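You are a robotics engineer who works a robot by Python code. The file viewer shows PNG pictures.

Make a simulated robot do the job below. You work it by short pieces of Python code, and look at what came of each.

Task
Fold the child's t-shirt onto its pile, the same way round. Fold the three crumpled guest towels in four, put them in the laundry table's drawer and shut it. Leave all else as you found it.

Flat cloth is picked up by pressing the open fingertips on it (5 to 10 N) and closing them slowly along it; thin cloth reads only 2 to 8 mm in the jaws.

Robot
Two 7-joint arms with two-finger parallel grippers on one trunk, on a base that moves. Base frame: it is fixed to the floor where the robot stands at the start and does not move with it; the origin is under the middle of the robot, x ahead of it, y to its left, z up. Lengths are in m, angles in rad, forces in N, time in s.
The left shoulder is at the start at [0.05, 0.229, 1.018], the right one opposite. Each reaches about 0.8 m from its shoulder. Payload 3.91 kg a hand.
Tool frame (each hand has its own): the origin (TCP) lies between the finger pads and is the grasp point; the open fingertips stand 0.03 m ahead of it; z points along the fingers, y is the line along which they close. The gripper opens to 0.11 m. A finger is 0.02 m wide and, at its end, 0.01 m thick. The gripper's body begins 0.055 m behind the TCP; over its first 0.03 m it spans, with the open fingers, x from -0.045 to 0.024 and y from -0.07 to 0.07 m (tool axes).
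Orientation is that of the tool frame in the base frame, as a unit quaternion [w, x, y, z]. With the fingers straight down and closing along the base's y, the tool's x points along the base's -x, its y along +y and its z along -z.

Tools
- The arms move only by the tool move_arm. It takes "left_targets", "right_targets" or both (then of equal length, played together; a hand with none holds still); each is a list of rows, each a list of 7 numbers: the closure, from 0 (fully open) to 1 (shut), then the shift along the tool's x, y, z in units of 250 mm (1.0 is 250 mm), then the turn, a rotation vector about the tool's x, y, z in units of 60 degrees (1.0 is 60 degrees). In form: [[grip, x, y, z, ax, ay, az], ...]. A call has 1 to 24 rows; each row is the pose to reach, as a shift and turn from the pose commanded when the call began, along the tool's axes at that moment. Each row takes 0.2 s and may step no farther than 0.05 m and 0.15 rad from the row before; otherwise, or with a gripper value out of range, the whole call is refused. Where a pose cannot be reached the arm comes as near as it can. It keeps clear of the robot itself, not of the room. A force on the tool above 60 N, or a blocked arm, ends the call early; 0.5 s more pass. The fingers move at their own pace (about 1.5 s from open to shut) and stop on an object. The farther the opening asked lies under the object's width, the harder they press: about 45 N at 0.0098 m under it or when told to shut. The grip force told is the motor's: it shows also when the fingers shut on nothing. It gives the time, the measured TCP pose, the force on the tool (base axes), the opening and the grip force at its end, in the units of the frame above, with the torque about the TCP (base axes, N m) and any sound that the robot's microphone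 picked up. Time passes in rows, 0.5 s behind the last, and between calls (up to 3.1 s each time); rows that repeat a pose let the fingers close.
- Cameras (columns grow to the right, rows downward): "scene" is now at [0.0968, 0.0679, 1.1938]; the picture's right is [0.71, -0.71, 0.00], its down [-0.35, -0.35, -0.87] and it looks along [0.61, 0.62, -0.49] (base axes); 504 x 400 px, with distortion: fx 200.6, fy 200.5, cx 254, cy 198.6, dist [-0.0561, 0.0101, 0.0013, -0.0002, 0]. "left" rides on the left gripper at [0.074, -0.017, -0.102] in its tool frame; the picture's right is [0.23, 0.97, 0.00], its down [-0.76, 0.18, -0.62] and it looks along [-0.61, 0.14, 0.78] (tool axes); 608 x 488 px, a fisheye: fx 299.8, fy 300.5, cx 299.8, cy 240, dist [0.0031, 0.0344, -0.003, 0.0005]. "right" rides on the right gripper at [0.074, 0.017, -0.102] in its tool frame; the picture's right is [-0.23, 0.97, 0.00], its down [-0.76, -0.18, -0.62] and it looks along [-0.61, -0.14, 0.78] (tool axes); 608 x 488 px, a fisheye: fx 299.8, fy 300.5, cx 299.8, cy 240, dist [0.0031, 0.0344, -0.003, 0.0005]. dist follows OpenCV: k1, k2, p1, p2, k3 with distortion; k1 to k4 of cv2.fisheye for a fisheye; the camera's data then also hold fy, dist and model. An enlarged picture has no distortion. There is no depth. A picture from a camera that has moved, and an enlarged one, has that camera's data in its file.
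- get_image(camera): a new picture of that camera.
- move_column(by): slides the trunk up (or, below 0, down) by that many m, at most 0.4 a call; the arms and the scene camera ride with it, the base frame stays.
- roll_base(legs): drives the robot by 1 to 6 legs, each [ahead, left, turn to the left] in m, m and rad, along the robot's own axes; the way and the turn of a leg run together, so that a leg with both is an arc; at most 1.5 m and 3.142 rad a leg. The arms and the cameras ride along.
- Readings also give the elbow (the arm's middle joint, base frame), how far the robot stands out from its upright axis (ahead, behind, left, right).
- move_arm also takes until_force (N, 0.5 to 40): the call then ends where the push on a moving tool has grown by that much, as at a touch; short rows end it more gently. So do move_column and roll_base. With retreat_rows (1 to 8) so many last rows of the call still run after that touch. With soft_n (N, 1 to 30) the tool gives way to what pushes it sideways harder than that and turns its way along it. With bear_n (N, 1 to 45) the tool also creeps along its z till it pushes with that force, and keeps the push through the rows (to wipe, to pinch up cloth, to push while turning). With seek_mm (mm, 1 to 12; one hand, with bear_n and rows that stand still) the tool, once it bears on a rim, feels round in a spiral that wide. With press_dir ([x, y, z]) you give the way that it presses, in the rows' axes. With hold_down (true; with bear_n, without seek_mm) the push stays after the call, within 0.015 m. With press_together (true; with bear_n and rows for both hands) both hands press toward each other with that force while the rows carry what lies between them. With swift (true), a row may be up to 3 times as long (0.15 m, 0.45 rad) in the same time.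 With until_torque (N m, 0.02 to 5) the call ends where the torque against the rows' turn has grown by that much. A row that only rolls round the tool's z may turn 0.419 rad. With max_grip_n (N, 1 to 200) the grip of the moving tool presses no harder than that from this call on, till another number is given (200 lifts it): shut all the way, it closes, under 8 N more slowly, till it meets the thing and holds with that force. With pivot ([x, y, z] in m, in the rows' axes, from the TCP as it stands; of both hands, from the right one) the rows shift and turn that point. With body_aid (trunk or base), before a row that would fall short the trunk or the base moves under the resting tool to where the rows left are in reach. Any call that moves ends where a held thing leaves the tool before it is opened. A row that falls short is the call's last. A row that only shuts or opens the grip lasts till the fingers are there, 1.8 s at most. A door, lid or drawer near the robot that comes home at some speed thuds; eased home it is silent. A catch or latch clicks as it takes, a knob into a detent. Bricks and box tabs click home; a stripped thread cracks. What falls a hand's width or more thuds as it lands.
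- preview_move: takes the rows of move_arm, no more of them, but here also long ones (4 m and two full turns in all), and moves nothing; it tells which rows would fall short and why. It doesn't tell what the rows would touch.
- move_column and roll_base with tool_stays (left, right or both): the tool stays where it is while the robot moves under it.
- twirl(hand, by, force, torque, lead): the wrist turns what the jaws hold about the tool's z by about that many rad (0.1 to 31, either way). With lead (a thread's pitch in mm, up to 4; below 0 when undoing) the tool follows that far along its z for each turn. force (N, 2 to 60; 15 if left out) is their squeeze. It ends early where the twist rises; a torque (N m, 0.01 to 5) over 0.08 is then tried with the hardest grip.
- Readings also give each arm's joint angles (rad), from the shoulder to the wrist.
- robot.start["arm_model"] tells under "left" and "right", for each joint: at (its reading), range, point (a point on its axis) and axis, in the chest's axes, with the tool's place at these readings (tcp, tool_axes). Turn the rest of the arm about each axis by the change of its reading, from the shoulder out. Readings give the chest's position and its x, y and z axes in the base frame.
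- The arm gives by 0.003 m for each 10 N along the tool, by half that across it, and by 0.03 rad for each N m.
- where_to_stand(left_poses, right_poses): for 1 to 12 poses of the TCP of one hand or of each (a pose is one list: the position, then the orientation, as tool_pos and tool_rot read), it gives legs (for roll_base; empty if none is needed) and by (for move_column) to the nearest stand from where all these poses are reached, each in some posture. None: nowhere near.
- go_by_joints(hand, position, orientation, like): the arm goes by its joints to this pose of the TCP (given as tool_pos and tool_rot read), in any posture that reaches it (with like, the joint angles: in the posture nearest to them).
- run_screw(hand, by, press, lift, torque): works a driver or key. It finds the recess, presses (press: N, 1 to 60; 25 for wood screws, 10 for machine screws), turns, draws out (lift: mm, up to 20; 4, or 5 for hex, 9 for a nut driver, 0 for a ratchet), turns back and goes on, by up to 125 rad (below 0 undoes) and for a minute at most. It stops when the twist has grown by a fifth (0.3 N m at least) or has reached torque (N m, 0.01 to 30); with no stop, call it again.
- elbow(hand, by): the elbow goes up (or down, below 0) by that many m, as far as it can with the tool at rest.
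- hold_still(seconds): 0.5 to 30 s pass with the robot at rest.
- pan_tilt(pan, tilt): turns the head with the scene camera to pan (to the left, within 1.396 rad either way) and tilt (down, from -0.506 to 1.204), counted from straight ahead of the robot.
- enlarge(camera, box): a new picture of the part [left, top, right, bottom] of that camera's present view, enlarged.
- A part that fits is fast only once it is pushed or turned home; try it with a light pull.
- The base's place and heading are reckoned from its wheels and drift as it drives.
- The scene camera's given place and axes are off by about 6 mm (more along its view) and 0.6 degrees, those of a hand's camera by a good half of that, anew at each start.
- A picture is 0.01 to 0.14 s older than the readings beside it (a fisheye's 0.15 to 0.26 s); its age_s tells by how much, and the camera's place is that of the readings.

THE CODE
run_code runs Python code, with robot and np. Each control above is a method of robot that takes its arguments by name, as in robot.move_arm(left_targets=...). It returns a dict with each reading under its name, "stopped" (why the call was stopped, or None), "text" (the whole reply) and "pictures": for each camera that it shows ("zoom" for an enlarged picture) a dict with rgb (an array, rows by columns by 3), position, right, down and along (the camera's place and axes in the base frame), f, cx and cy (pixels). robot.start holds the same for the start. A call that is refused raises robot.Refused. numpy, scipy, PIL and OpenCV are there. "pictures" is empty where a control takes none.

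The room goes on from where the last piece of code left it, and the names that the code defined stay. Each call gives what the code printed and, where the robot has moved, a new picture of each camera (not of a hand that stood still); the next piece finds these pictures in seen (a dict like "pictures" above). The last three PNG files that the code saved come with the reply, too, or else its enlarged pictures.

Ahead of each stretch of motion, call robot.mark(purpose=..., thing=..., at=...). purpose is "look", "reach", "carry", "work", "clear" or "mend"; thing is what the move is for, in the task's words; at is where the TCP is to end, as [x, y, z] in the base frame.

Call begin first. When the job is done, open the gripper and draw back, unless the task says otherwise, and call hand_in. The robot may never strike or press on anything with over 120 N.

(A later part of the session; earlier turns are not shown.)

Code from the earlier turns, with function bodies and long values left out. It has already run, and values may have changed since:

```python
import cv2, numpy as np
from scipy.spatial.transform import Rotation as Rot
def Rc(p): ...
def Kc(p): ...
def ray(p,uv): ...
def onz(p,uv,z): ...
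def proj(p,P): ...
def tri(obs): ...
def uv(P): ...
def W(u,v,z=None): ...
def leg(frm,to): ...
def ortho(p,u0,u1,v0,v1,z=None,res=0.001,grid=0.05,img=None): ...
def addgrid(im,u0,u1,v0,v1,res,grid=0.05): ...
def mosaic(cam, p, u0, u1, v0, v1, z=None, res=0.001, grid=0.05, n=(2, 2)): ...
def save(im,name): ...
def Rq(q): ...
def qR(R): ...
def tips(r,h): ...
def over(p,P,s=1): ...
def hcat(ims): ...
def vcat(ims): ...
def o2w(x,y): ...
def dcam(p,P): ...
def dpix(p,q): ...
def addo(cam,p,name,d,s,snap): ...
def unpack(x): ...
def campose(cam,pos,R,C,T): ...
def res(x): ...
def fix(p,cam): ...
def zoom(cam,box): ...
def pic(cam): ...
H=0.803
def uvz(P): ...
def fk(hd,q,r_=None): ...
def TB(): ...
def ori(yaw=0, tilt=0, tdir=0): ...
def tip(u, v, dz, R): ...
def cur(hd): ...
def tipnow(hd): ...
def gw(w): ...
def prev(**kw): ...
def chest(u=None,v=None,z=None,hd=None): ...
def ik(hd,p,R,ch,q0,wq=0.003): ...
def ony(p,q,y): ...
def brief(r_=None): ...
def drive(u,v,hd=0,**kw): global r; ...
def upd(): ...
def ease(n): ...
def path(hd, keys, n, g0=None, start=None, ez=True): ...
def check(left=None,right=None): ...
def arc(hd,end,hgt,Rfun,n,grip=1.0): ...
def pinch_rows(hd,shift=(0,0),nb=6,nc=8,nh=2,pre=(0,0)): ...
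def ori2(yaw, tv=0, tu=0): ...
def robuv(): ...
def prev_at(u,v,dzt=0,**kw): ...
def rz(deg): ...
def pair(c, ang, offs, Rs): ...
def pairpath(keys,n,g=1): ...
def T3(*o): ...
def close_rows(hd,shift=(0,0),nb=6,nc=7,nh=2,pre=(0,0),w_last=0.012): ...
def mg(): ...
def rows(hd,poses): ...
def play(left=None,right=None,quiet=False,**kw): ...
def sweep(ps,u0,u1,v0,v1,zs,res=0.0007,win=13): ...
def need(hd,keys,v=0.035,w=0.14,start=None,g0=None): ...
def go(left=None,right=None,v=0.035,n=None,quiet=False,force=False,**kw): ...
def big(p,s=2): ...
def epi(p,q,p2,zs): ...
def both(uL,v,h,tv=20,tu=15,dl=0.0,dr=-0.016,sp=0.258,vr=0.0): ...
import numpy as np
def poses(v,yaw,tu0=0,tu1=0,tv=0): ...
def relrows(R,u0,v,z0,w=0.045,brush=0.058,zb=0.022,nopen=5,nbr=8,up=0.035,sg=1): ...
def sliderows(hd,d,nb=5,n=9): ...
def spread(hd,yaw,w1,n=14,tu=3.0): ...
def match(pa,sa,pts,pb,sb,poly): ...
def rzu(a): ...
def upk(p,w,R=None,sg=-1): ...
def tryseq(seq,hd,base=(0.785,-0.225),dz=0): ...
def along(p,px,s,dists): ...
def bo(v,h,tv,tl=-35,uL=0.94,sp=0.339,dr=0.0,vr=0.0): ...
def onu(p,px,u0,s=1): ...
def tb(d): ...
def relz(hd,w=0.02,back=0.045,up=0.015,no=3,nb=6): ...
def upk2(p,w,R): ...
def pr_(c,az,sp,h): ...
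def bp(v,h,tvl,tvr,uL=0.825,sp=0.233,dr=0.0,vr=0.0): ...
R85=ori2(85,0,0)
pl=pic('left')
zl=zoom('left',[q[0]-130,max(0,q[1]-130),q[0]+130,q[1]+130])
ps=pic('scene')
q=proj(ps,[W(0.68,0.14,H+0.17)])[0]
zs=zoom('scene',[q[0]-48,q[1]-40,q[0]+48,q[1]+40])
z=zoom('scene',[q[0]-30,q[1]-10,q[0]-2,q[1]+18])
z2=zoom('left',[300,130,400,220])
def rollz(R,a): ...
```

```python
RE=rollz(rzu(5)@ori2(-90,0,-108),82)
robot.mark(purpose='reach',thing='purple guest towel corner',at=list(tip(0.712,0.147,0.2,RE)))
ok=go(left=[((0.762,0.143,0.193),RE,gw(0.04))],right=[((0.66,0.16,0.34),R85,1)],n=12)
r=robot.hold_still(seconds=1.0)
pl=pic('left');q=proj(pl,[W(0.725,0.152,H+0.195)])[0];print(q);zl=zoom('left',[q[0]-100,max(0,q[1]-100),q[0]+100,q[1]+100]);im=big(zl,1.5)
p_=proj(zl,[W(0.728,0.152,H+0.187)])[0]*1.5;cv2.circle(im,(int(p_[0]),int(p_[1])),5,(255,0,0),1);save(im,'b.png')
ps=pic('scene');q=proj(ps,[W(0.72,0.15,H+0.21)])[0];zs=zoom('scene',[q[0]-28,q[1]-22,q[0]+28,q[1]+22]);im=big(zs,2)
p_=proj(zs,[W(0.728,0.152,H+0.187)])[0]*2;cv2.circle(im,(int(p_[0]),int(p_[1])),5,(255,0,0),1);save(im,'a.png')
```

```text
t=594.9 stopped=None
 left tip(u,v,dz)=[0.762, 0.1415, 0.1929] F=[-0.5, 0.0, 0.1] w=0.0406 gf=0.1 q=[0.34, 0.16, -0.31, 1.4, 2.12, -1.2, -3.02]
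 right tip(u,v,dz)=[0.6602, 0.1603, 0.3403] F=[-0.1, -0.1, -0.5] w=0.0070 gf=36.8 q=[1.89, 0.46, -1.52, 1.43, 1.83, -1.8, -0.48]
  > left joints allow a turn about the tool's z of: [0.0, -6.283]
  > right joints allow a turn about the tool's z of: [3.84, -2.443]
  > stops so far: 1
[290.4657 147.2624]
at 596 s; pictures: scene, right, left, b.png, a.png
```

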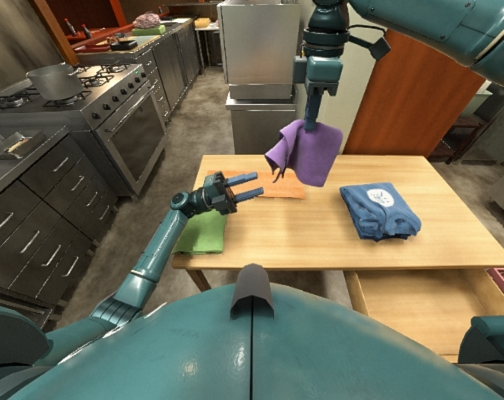

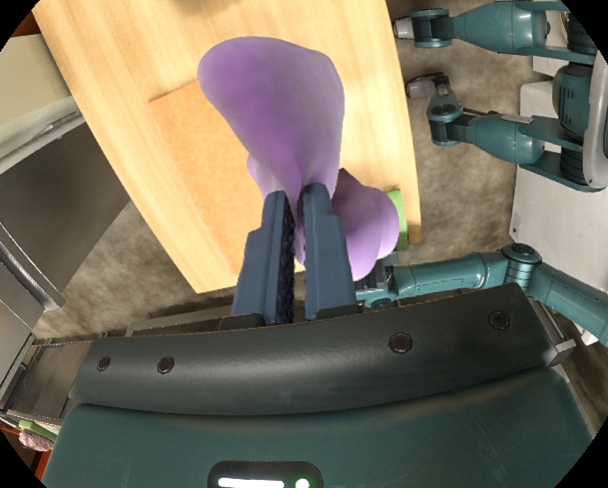

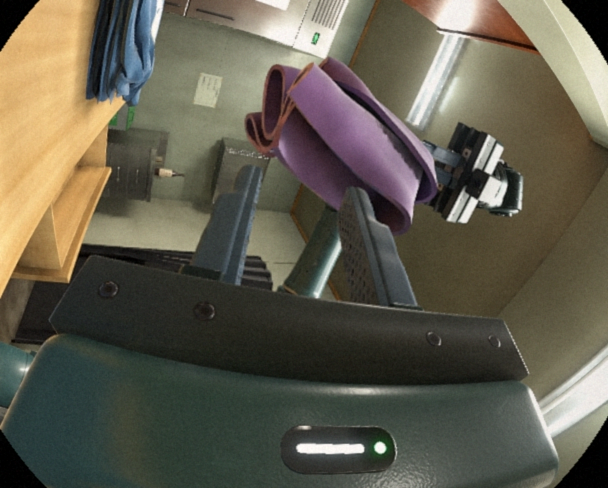

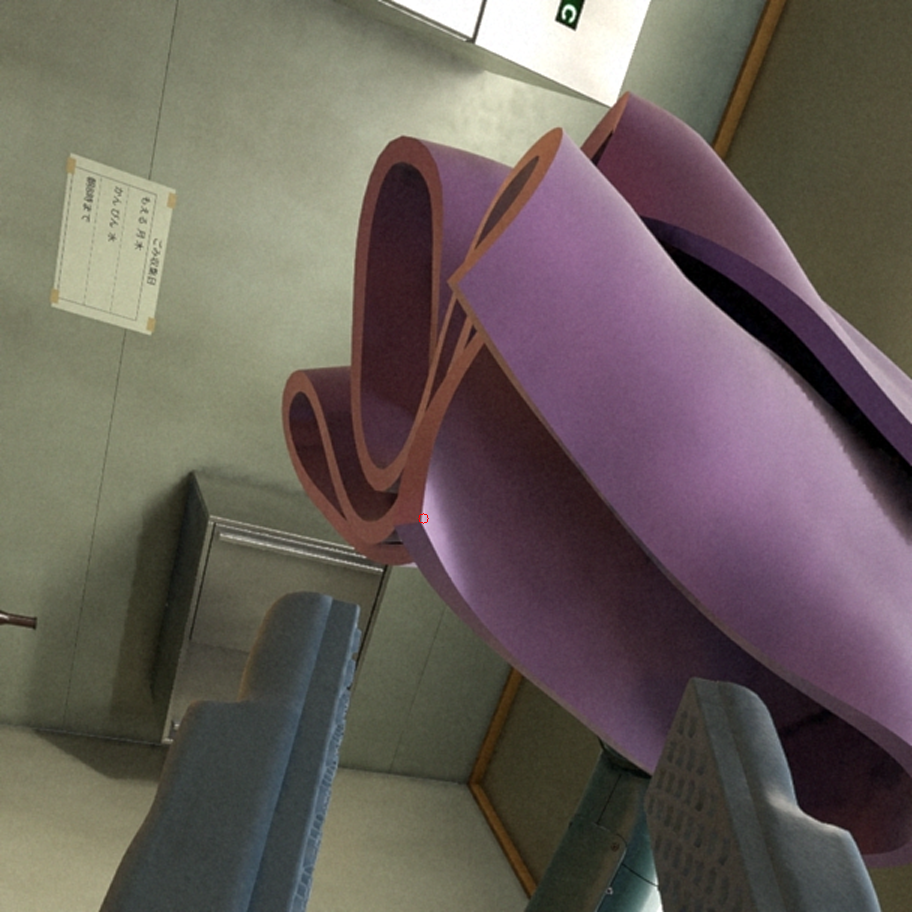

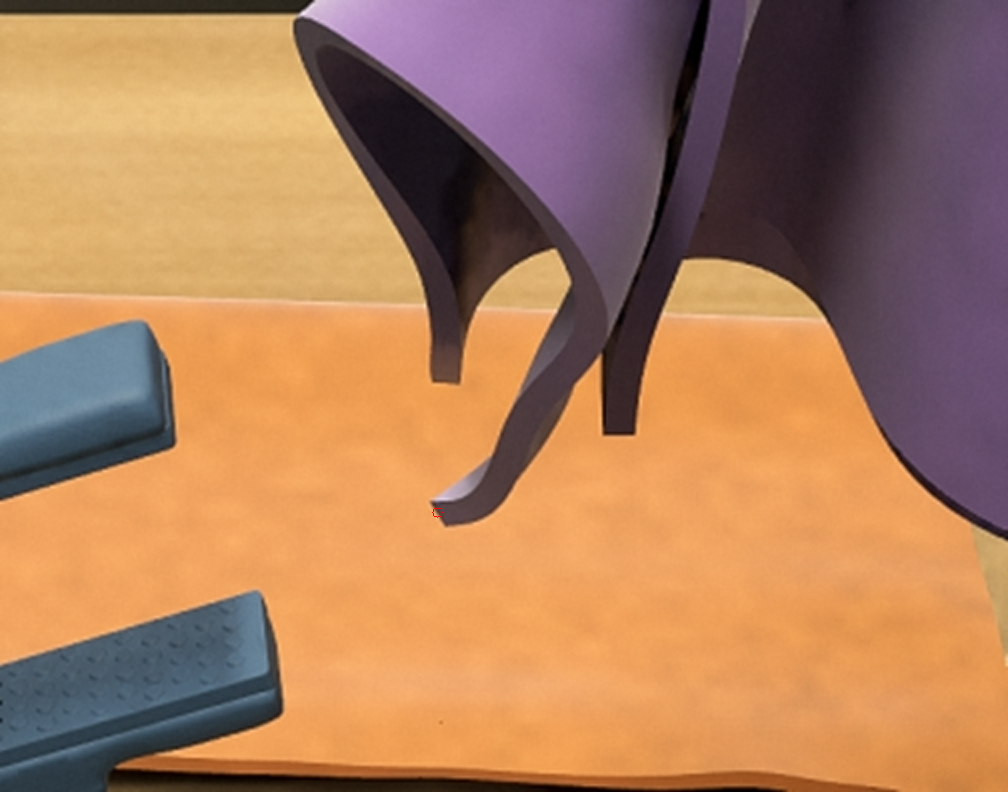

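```python
M=np.array([0.712,0.150,0.203]);w=0.04
A=path('left',[((0.735,0.147,0.192),RE,gw(w)),(M-[0,0,0.005],RE,gw(w))],6)
for i in range(5):
    f=(i+1)/5;A.append((tip(*(M-[0,0,0.005*(1-f)]),RE),RE,gw(w*(1-f)+0.004*f)))
A+=[(A[-1][0],RE,1.0)]*4
check(A,None);play(A,None,max_grip_n=mg())
zl=zoom('left',[200,60,400,260]);save(big(zl,1.3),'b.png')
zs=zoom('scene',[q[0]-28,q[1]-22,q[0]+28,q[1]+22]);save(big(zs,1.6),'a.png')
```

```text
every row is in reach
t=604.6 stopped=None
 left tip(u,v,dz)=[0.7122, 0.1508, 0.2031] F=[-0.3, -0.3, -0.4] w=0.0028 gf=45.0 q=[0.37, 0.04, -0.32, 1.37, 2.0, -1.15, -2.99]
 right tip(u,v,dz)=[0.66, 0.1603, 0.3402] F=[-0.1, -0.1, -0.8] w=0.0070 gf=36.9 q=[1.89, 0.46, -1.52, 1.43, 1.83, -1.8, -0.48]
  > left joints allow a turn about the tool's z of: [0.0, -6.283]
  > stops so far: 1
at 605 s; pictures: scene, left, b.png, a.png
```

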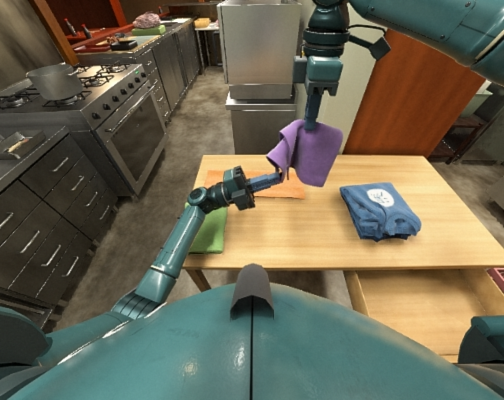

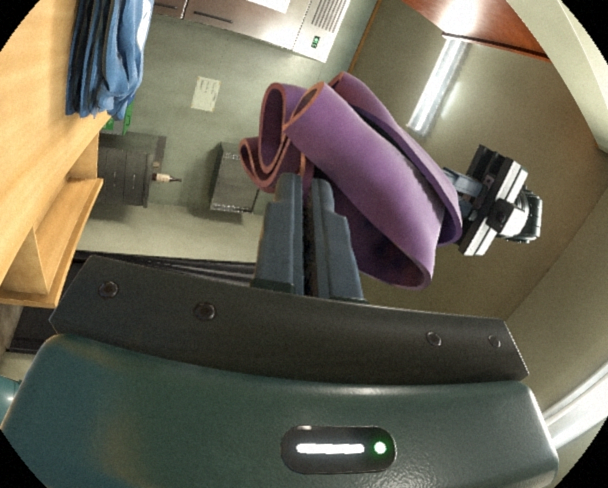

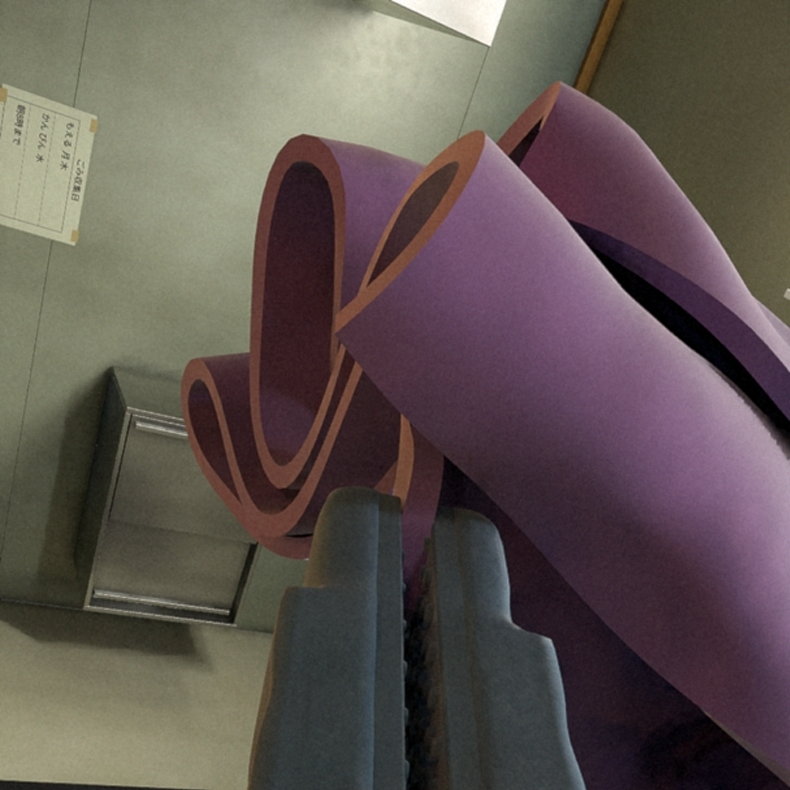

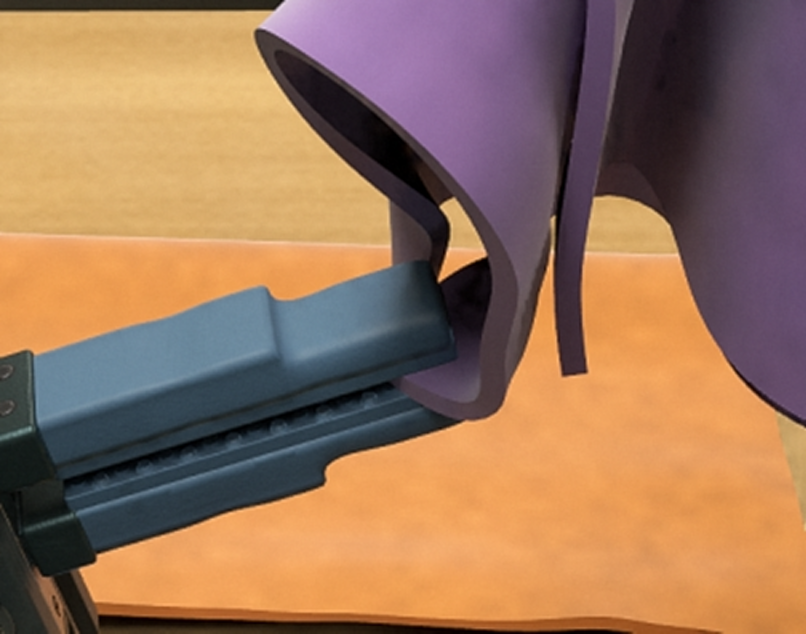

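```python
RLm=rzu(8)@ori2(-90,0,-85);RLe=rzu(-72)@ori2(90,62,0);RRe=ori2(88,18,0)
Lk=[((0.745,0.13,0.205),RLm,1),((0.753,0.135,0.185),RLe,1),((0.755,0.115,0.155),RLe,1),((0.755,0.05,0.105),RLe,1),((0.755,-0.01,0.045),RLe,1)]
Rk=[((0.662,0.19,0.28),ori2(86,6,0),1),((0.665,0.228,0.19),ori2(87,14,0),1),((0.665,0.205,0.152),RRe,1),((0.665,0.14,0.10),RRe,1),((0.665,0.08,0.036),RRe,1)]
A1=path('left',Lk[:2],23);B1=path('right',Rk[:2],23)
A2=path('left',Lk[2:],12,g0=1,start=(np.array(Lk[1][0]),RLe));B2=path('right',Rk[2:],12,g0=1,start=(np.array(Rk[1][0]),Rk[1][1]))
print(np.round([np.linalg.norm((a[0]+0.03*a[1][:,2])-(b[0]+0.03*b[1][:,2])) for a,b in zip(A1+A2,B1+B2)],3),need('left',Lk[:2],0.035))
check(A1,B1)
print(robot.preview_move(left_targets=rows('left',A1[1::2]+A2),right_targets=rows('right',B1[1::2]+B2))['text'])
```

```text
[0.144 0.142 0.139 0.136 0.134 0.131 0.129 0.128 0.126 0.125 0.124 0.122
 0.122 0.122 0.122 0.123 0.124 0.125 0.126 0.127 0.127 0.128 0.128 0.129
 0.13  0.13  0.13  0.13  0.129 0.128 0.128 0.128 0.128 0.128 0.128] 28
every row is in reach
every row is in reach
at 605 s; pictures: scene
```

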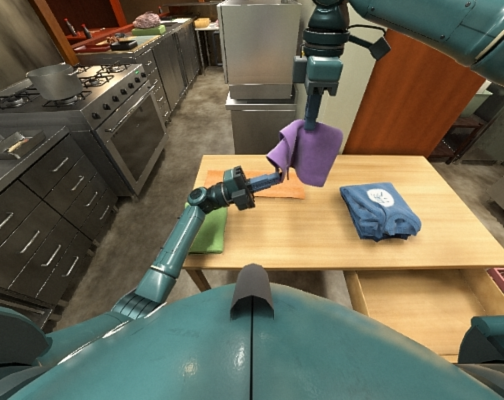

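```python
robot.mark(purpose='mend',thing='purple guest towel',at=list(tip(0.665,0.08,0.036,RRe)))
ok=go(left=Lk[:2],right=Rk[:2],v=0.035)
ps=pic('scene');zs=zoom('scene',[230,140,350,240]);save(big(zs,2),'a.png')
pl=pic('left');pr=pic('right');save(hcat([big(pl,1.3),big(pr,1.3)]),'b.png')
```

```text
t=611.2 stopped=None
 left tip(u,v,dz)=[0.7523, 0.1347, 0.1858] F=[-0.2, -0.4, 0.1] w=0.0024 gf=45.0 q=[0.63, 0.52, -0.74, 1.93, 1.24, -0.97, 1.17]
 right tip(u,v,dz)=[0.6643, 0.2278, 0.19] F=[-0.2, -0.4, -0.3] w=0.0070 gf=35.6 q=[1.65, 0.48, -1.66, 1.5, 1.44, -1.39, -0.48]
  > left joints allow a turn about the tool's z of: [4.189, -2.094]
  > right joints allow a turn about the tool's z of: [3.491, -2.443]
  > stops so far: 1
at 612 s; pictures: scene, right, left, a.png, b.png
```

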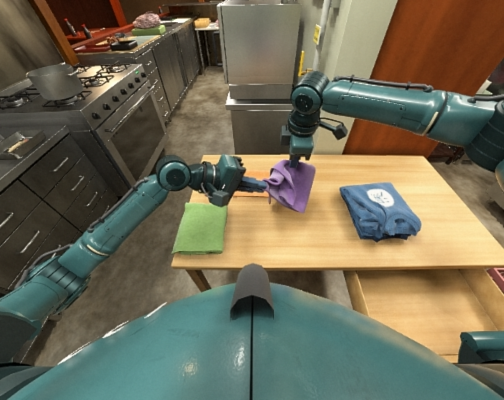

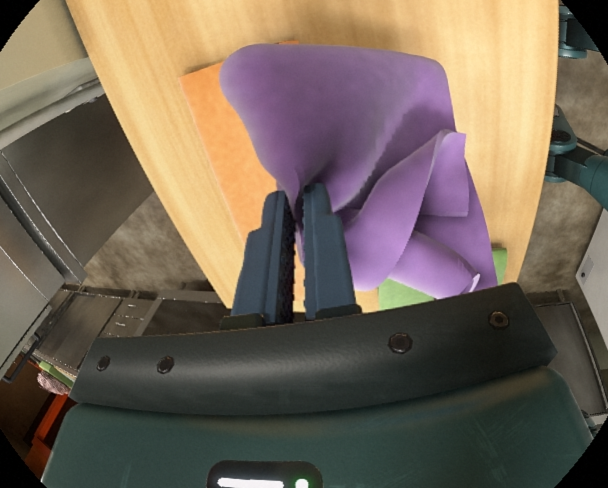

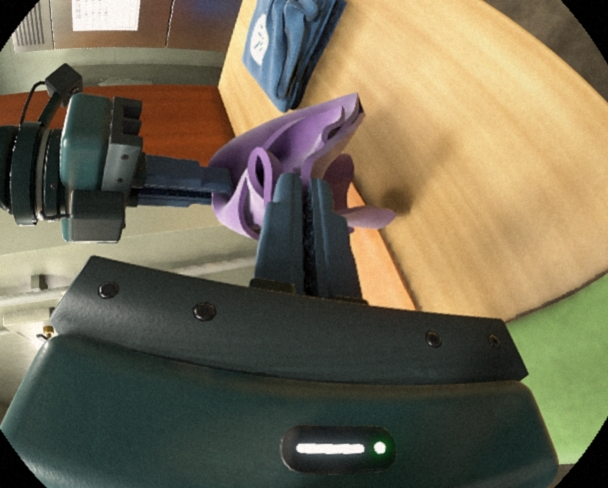

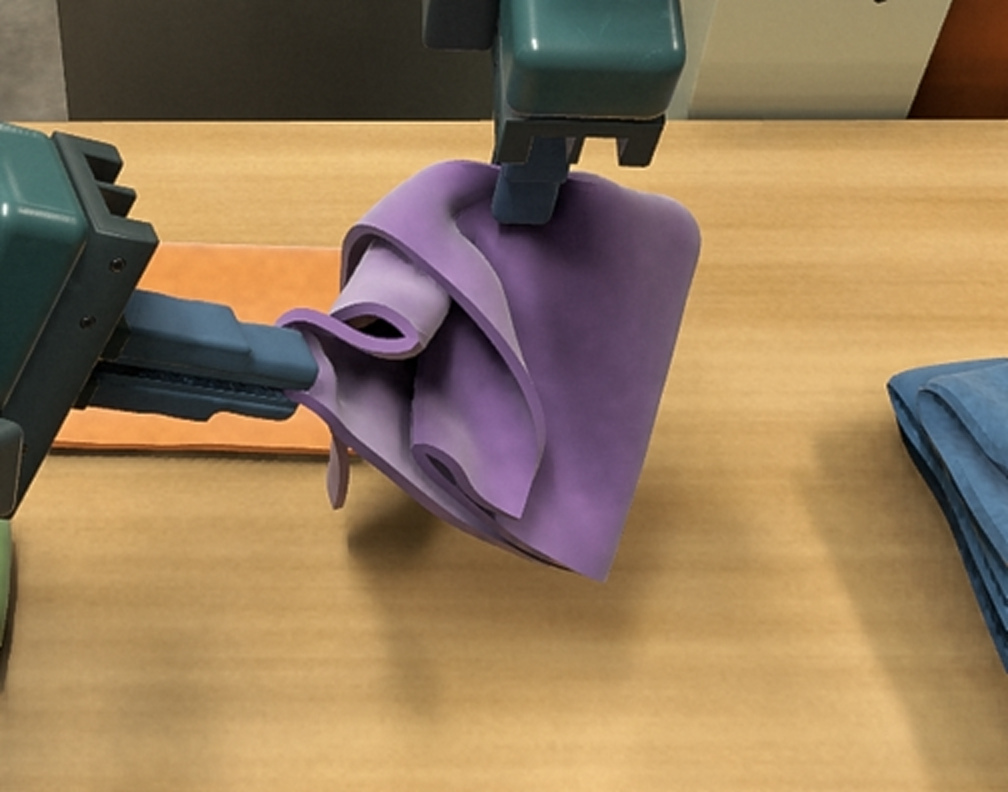

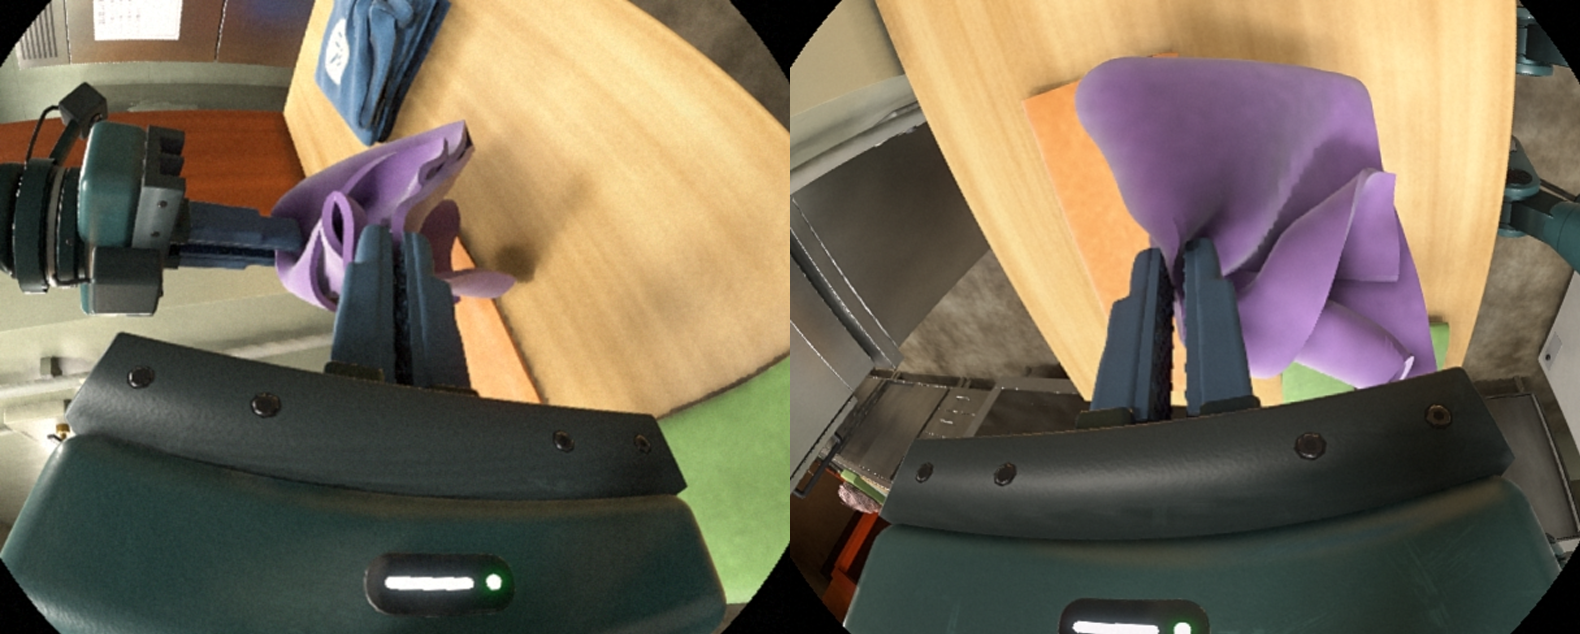

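```python
brief()
ps=pic('scene');pl=pic('left');prr=pic('right')
save(big(ps,2),'a.png');save(hcat([pl['rgb'],prr['rgb']]),'b.png')
```

```text
t=611.2 stopped=None
 left tip(u,v,dz)=[0.7523, 0.1347, 0.1858] F=[-0.2, -0.4, 0.1] w=0.0024 gf=45.0 q=[0.63, 0.52, -0.74, 1.93, 1.24, -0.97, 1.17]
 right tip(u,v,dz)=[0.6643, 0.2278, 0.19] F=[-0.2, -0.4, -0.3] w=0.0070 gf=35.6 q=[1.65, 0.48, -1.66, 1.5, 1.44, -1.39, -0.48]
  > left joints allow a turn about the tool's z of: [4.189, -2.094]
  > right joints allow a turn about the tool's z of: [3.491, -2.443]
  > stops so far: 1
at 612 s; pictures: a.png, b.png
```

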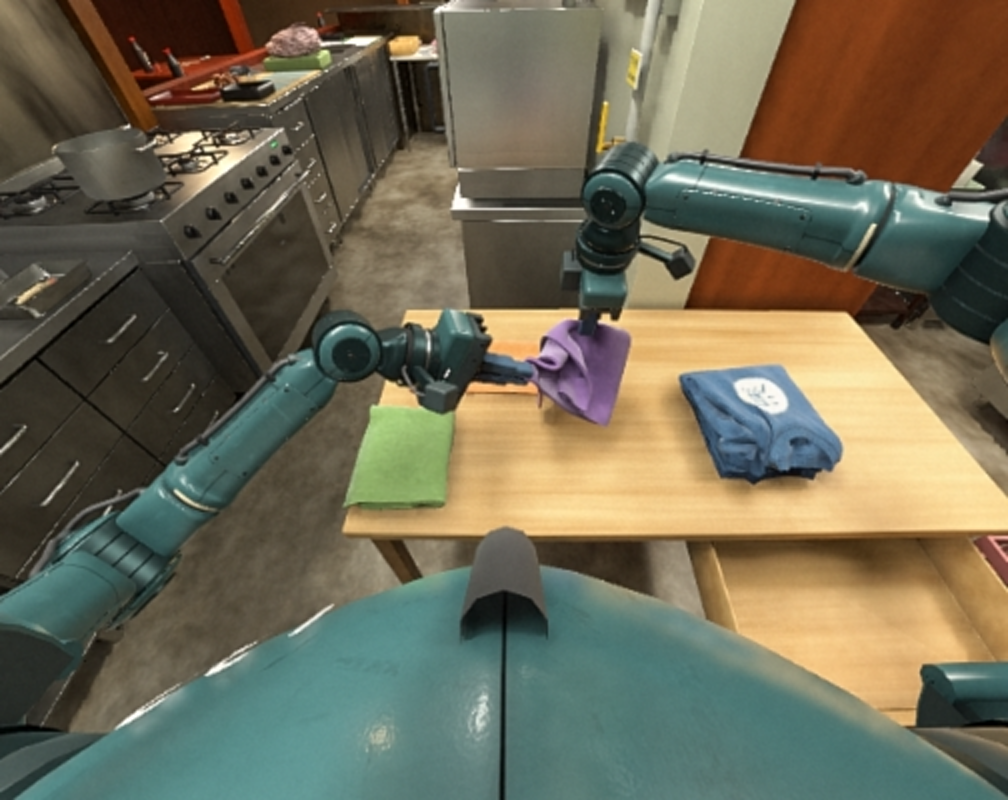

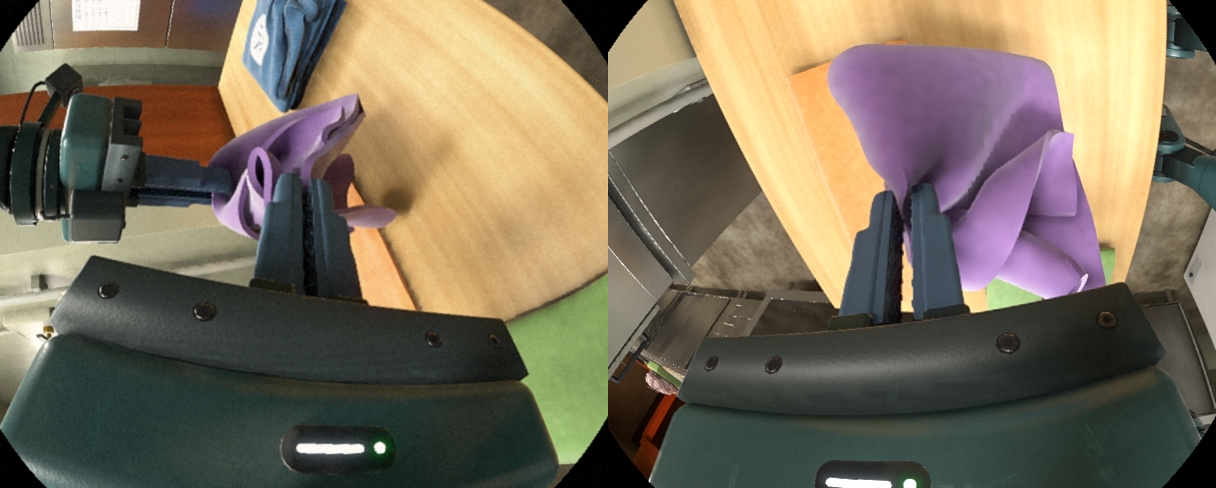

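```python
z1=zoom('left',[190,70,430,270]);z2=zoom('scene',[245,150,335,225])
save(hcat([z1['rgb'],z2['rgb']]),'a.png');print(z1['rgb'].shape,z2['rgb'].shape)
```

```text
(608, 608, 3) (396, 504, 3)
at 612 s; pictures: a.png
```

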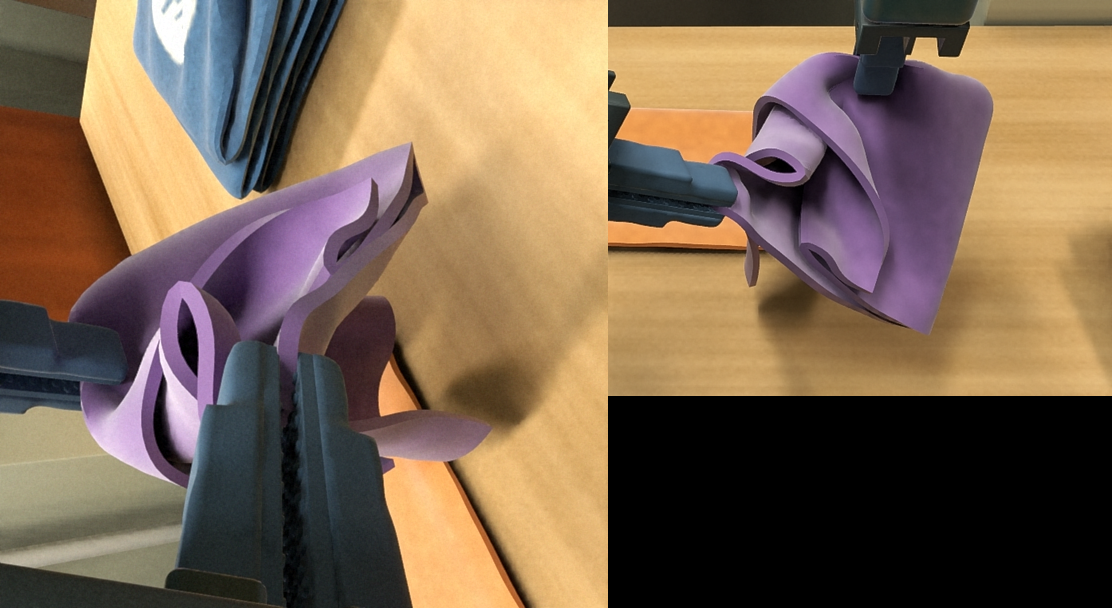

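```python
RLe=Lk[2][1];RRe=Rk[2][1]
Lk2=[((0.755,0.09,0.158),RLe,1),((0.755,0.035,0.108),RLe,1),((0.755,-0.015,0.045),RLe,1)]
Rk2=[((0.665,0.18,0.158),RRe,1),((0.665,0.125,0.105),RRe,1),((0.665,0.075,0.036),RRe,1)]
robot.mark(purpose="mend",thing="purple guest towel",at=tip(0.665,0.075,0.036,RRe).tolist())
print(go(left=Lk2,right=Rk2,n=14))
ps=pic('scene');pl=pic('left');prr=pic('right')
z2=zoom('scene',[210,170,330,280])
save(z2['rgb'],'a.png');save(hcat([pl['rgb'],prr['rgb']]),'b.png')
```

```text
t=615.1 stopped=None
 left tip(u,v,dz)=[0.756, -0.0149, 0.0439] F=[-0.3, 0.0, -0.4] w=0.0024 gf=44.9 q=[0.09, 0.68, -0.86, 2.13, 0.94, -0.6, 1.07]
 right tip(u,v,dz)=[0.6659, 0.0752, 0.0356] F=[-0.4, -0.3, 0.0] w=0.0066 gf=35.8 q=[1.4, 0.61, -1.91, 2.05, 0.89, -1.26, 0.1]
  > left joints allow a turn about the tool's z of: [6.283, -2.443]
  > right joints allow a turn about the tool's z of: [4.014, -3.491]
  > stops so far: 1
True
at 615 s; pictures: scene, right, left, a.png, b.png
```

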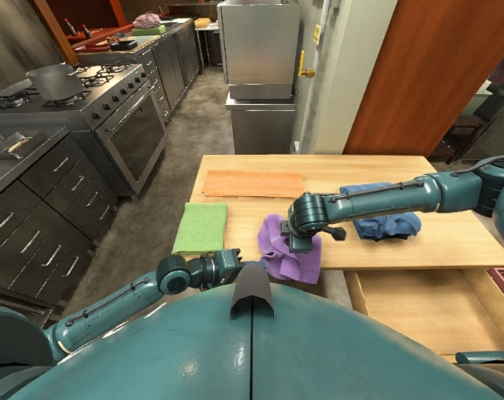

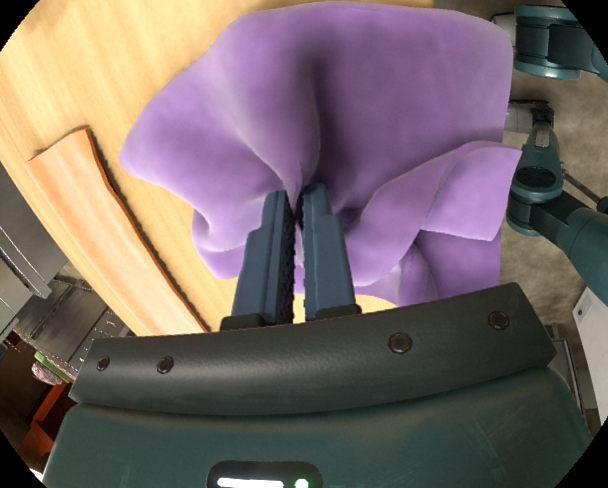

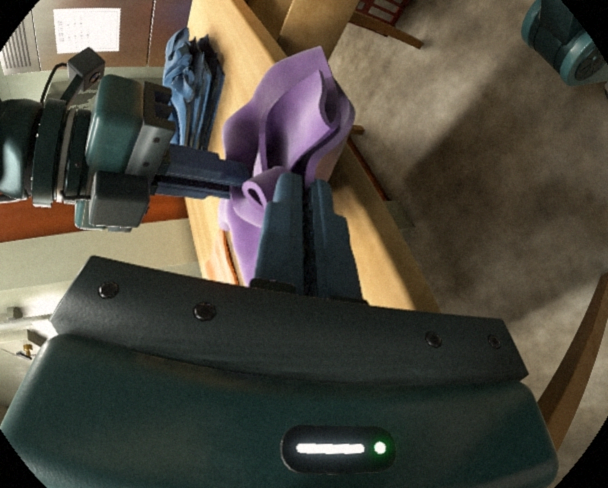

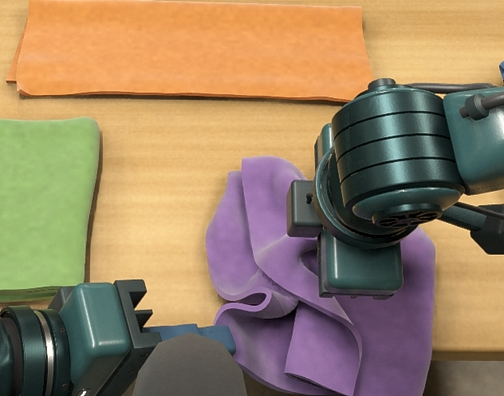

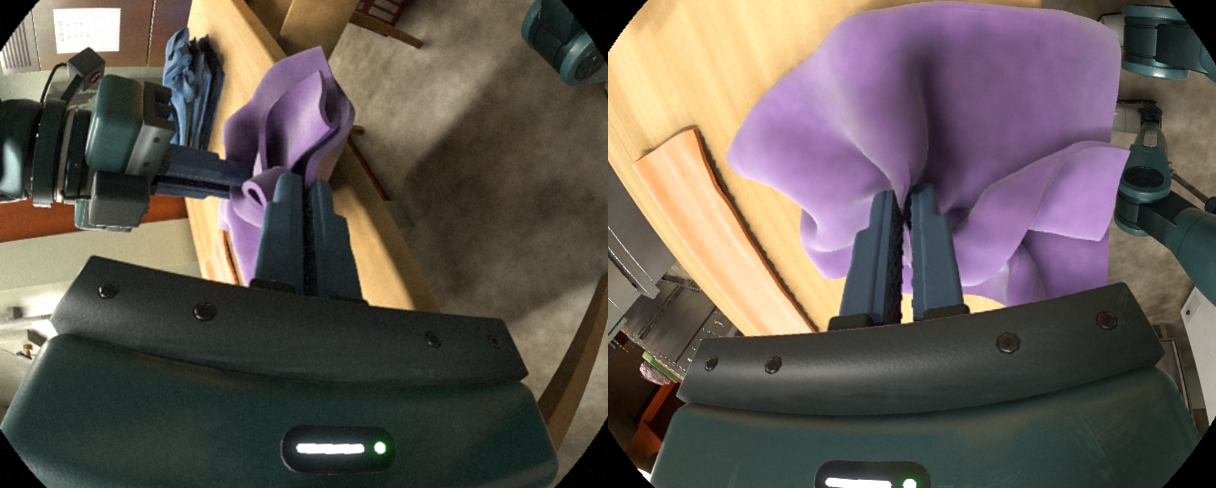

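```python
robot.mark(purpose="clear",thing="purple guest towel",at=tip(0.67,0.12,0.15,ori2(90,12,0)).tolist())
p0,R0=cur('right')
A=[(p0,R0,1+(gw(0.03)-1)*(i+1)/3) for i in range(3)]+[(p0,R0,gw(0.03))]*2
A+=path('right',[((0.666,0.07,0.075),R0,gw(0.03)),((0.67,0.12,0.15),ori2(90,12,0),gw(0.03))],8,g0=gw(0.03))
if check(None,A): play(None,A)
ps=pic('scene');pl=pic('left');prr=pic('right')
z2=zoom('scene',[235,195,335,295])
save(hcat([z2['rgb'],pl['rgb']]),'a.png');save(big(prr,2),'b.png')
```

```text
every row is in reach
t=618.1 stopped=None
 left tip(u,v,dz)=[0.7556, -0.0147, 0.0444] F=[0.2, -0.3, 0.3] w=0.0024 gf=44.6 q=[0.09, 0.68, -0.86, 2.13, 0.93, -0.61, 1.08]
 right tip(u,v,dz)=[0.6711, 0.1201, 0.1504] F=[-0.2, -0.2, -0.2] w=0.0301 gf=0.0 q=[1.62, 0.6, -1.72, 1.92, 1.36, -1.39, -0.21]
  > right joints allow a turn about the tool's z of: [3.316, -2.793]
  > stops so far: 1
at 618 s; pictures: scene, right, a.png, b.png
```

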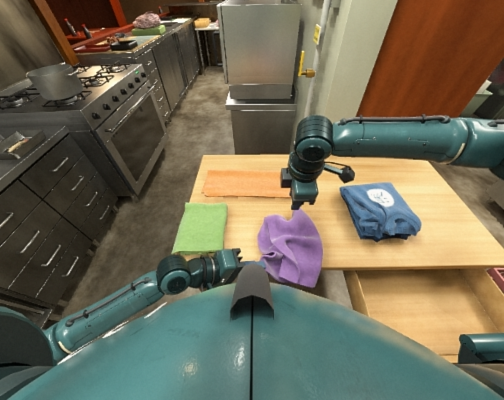

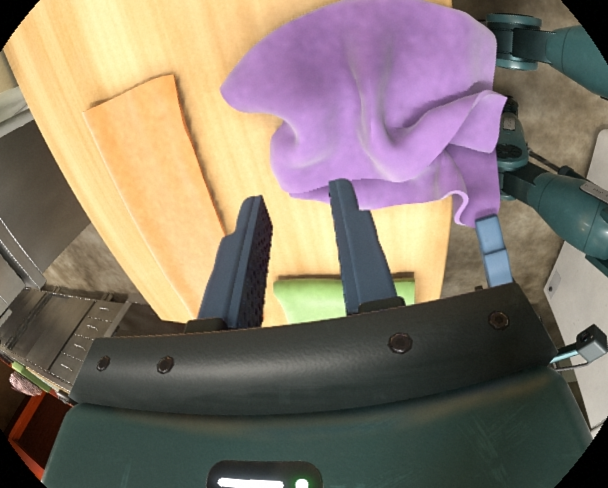

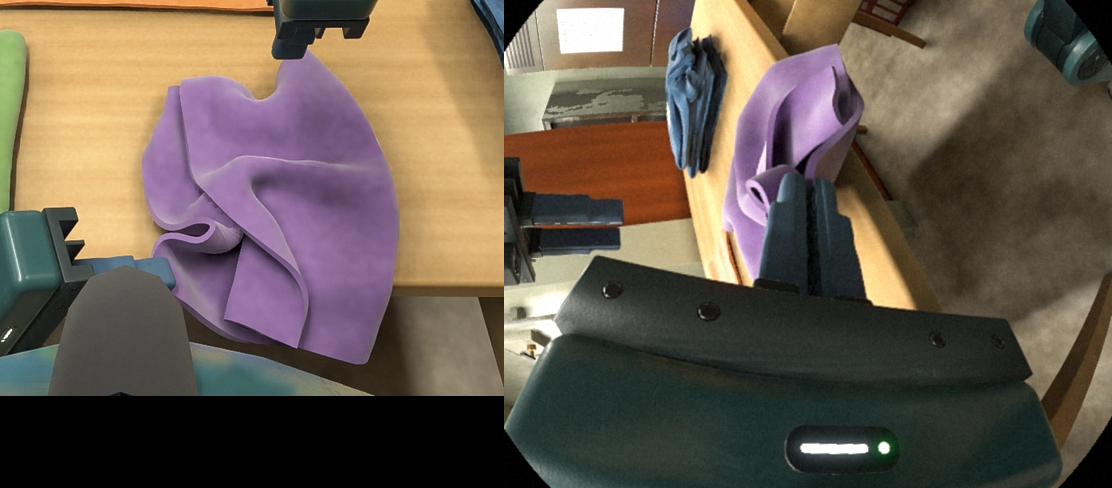

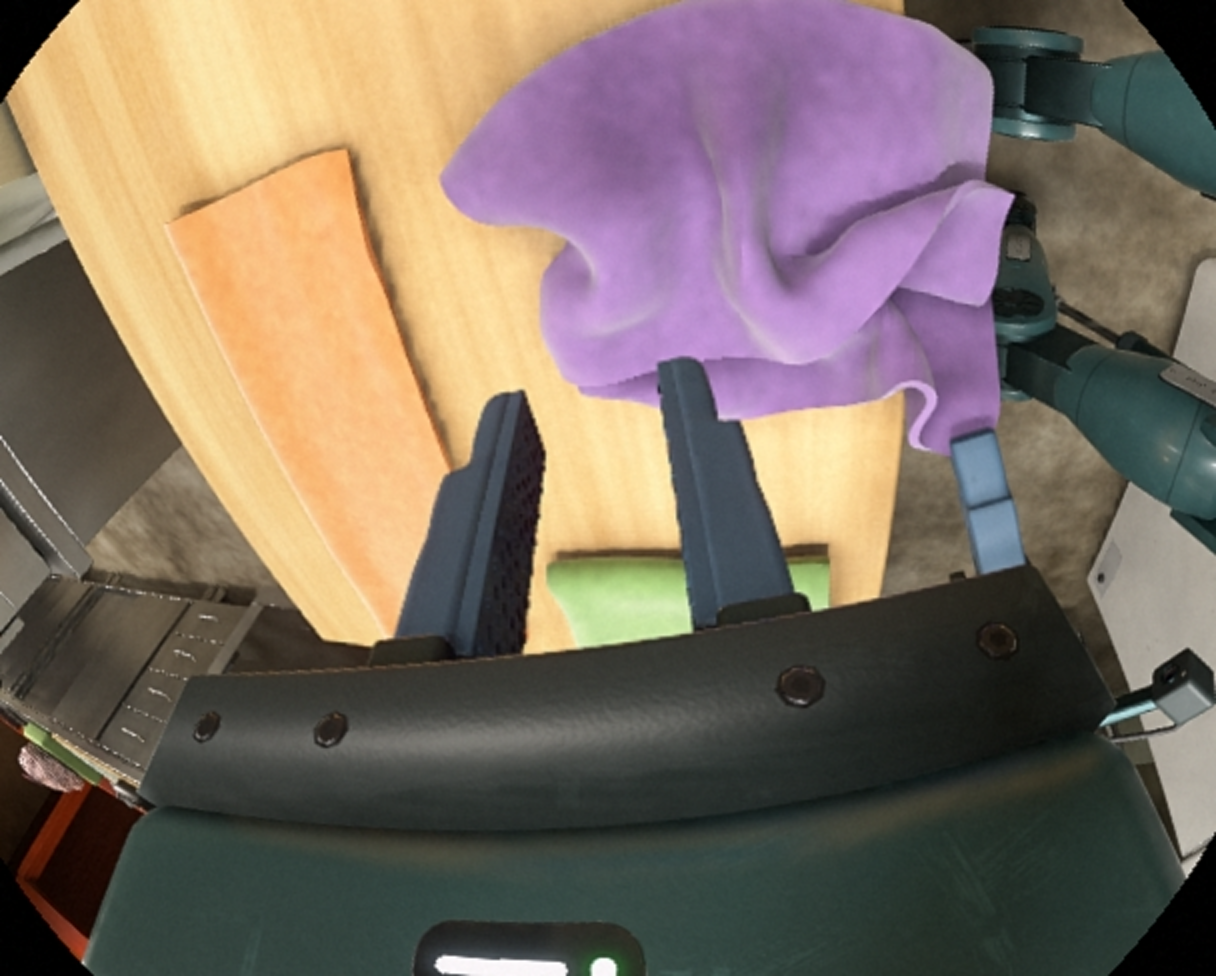

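```python
zl=zoom('left',[200,30,400,230]);zr=zoom('right',[390,60,550,220]);zs=zoom('scene',[260,230,330,295])
save(big(zl,2),'a.png');save(big(zr,2),'b.png');save(big(zs,2),'c.png');print(zl['rgb'].shape,zr['rgb'].shape,zs['rgb'].shape)
```

```text
(608, 608, 3) (608, 608, 3) (396, 504, 3)
at 618 s; pictures: a.png, b.png, c.png
```

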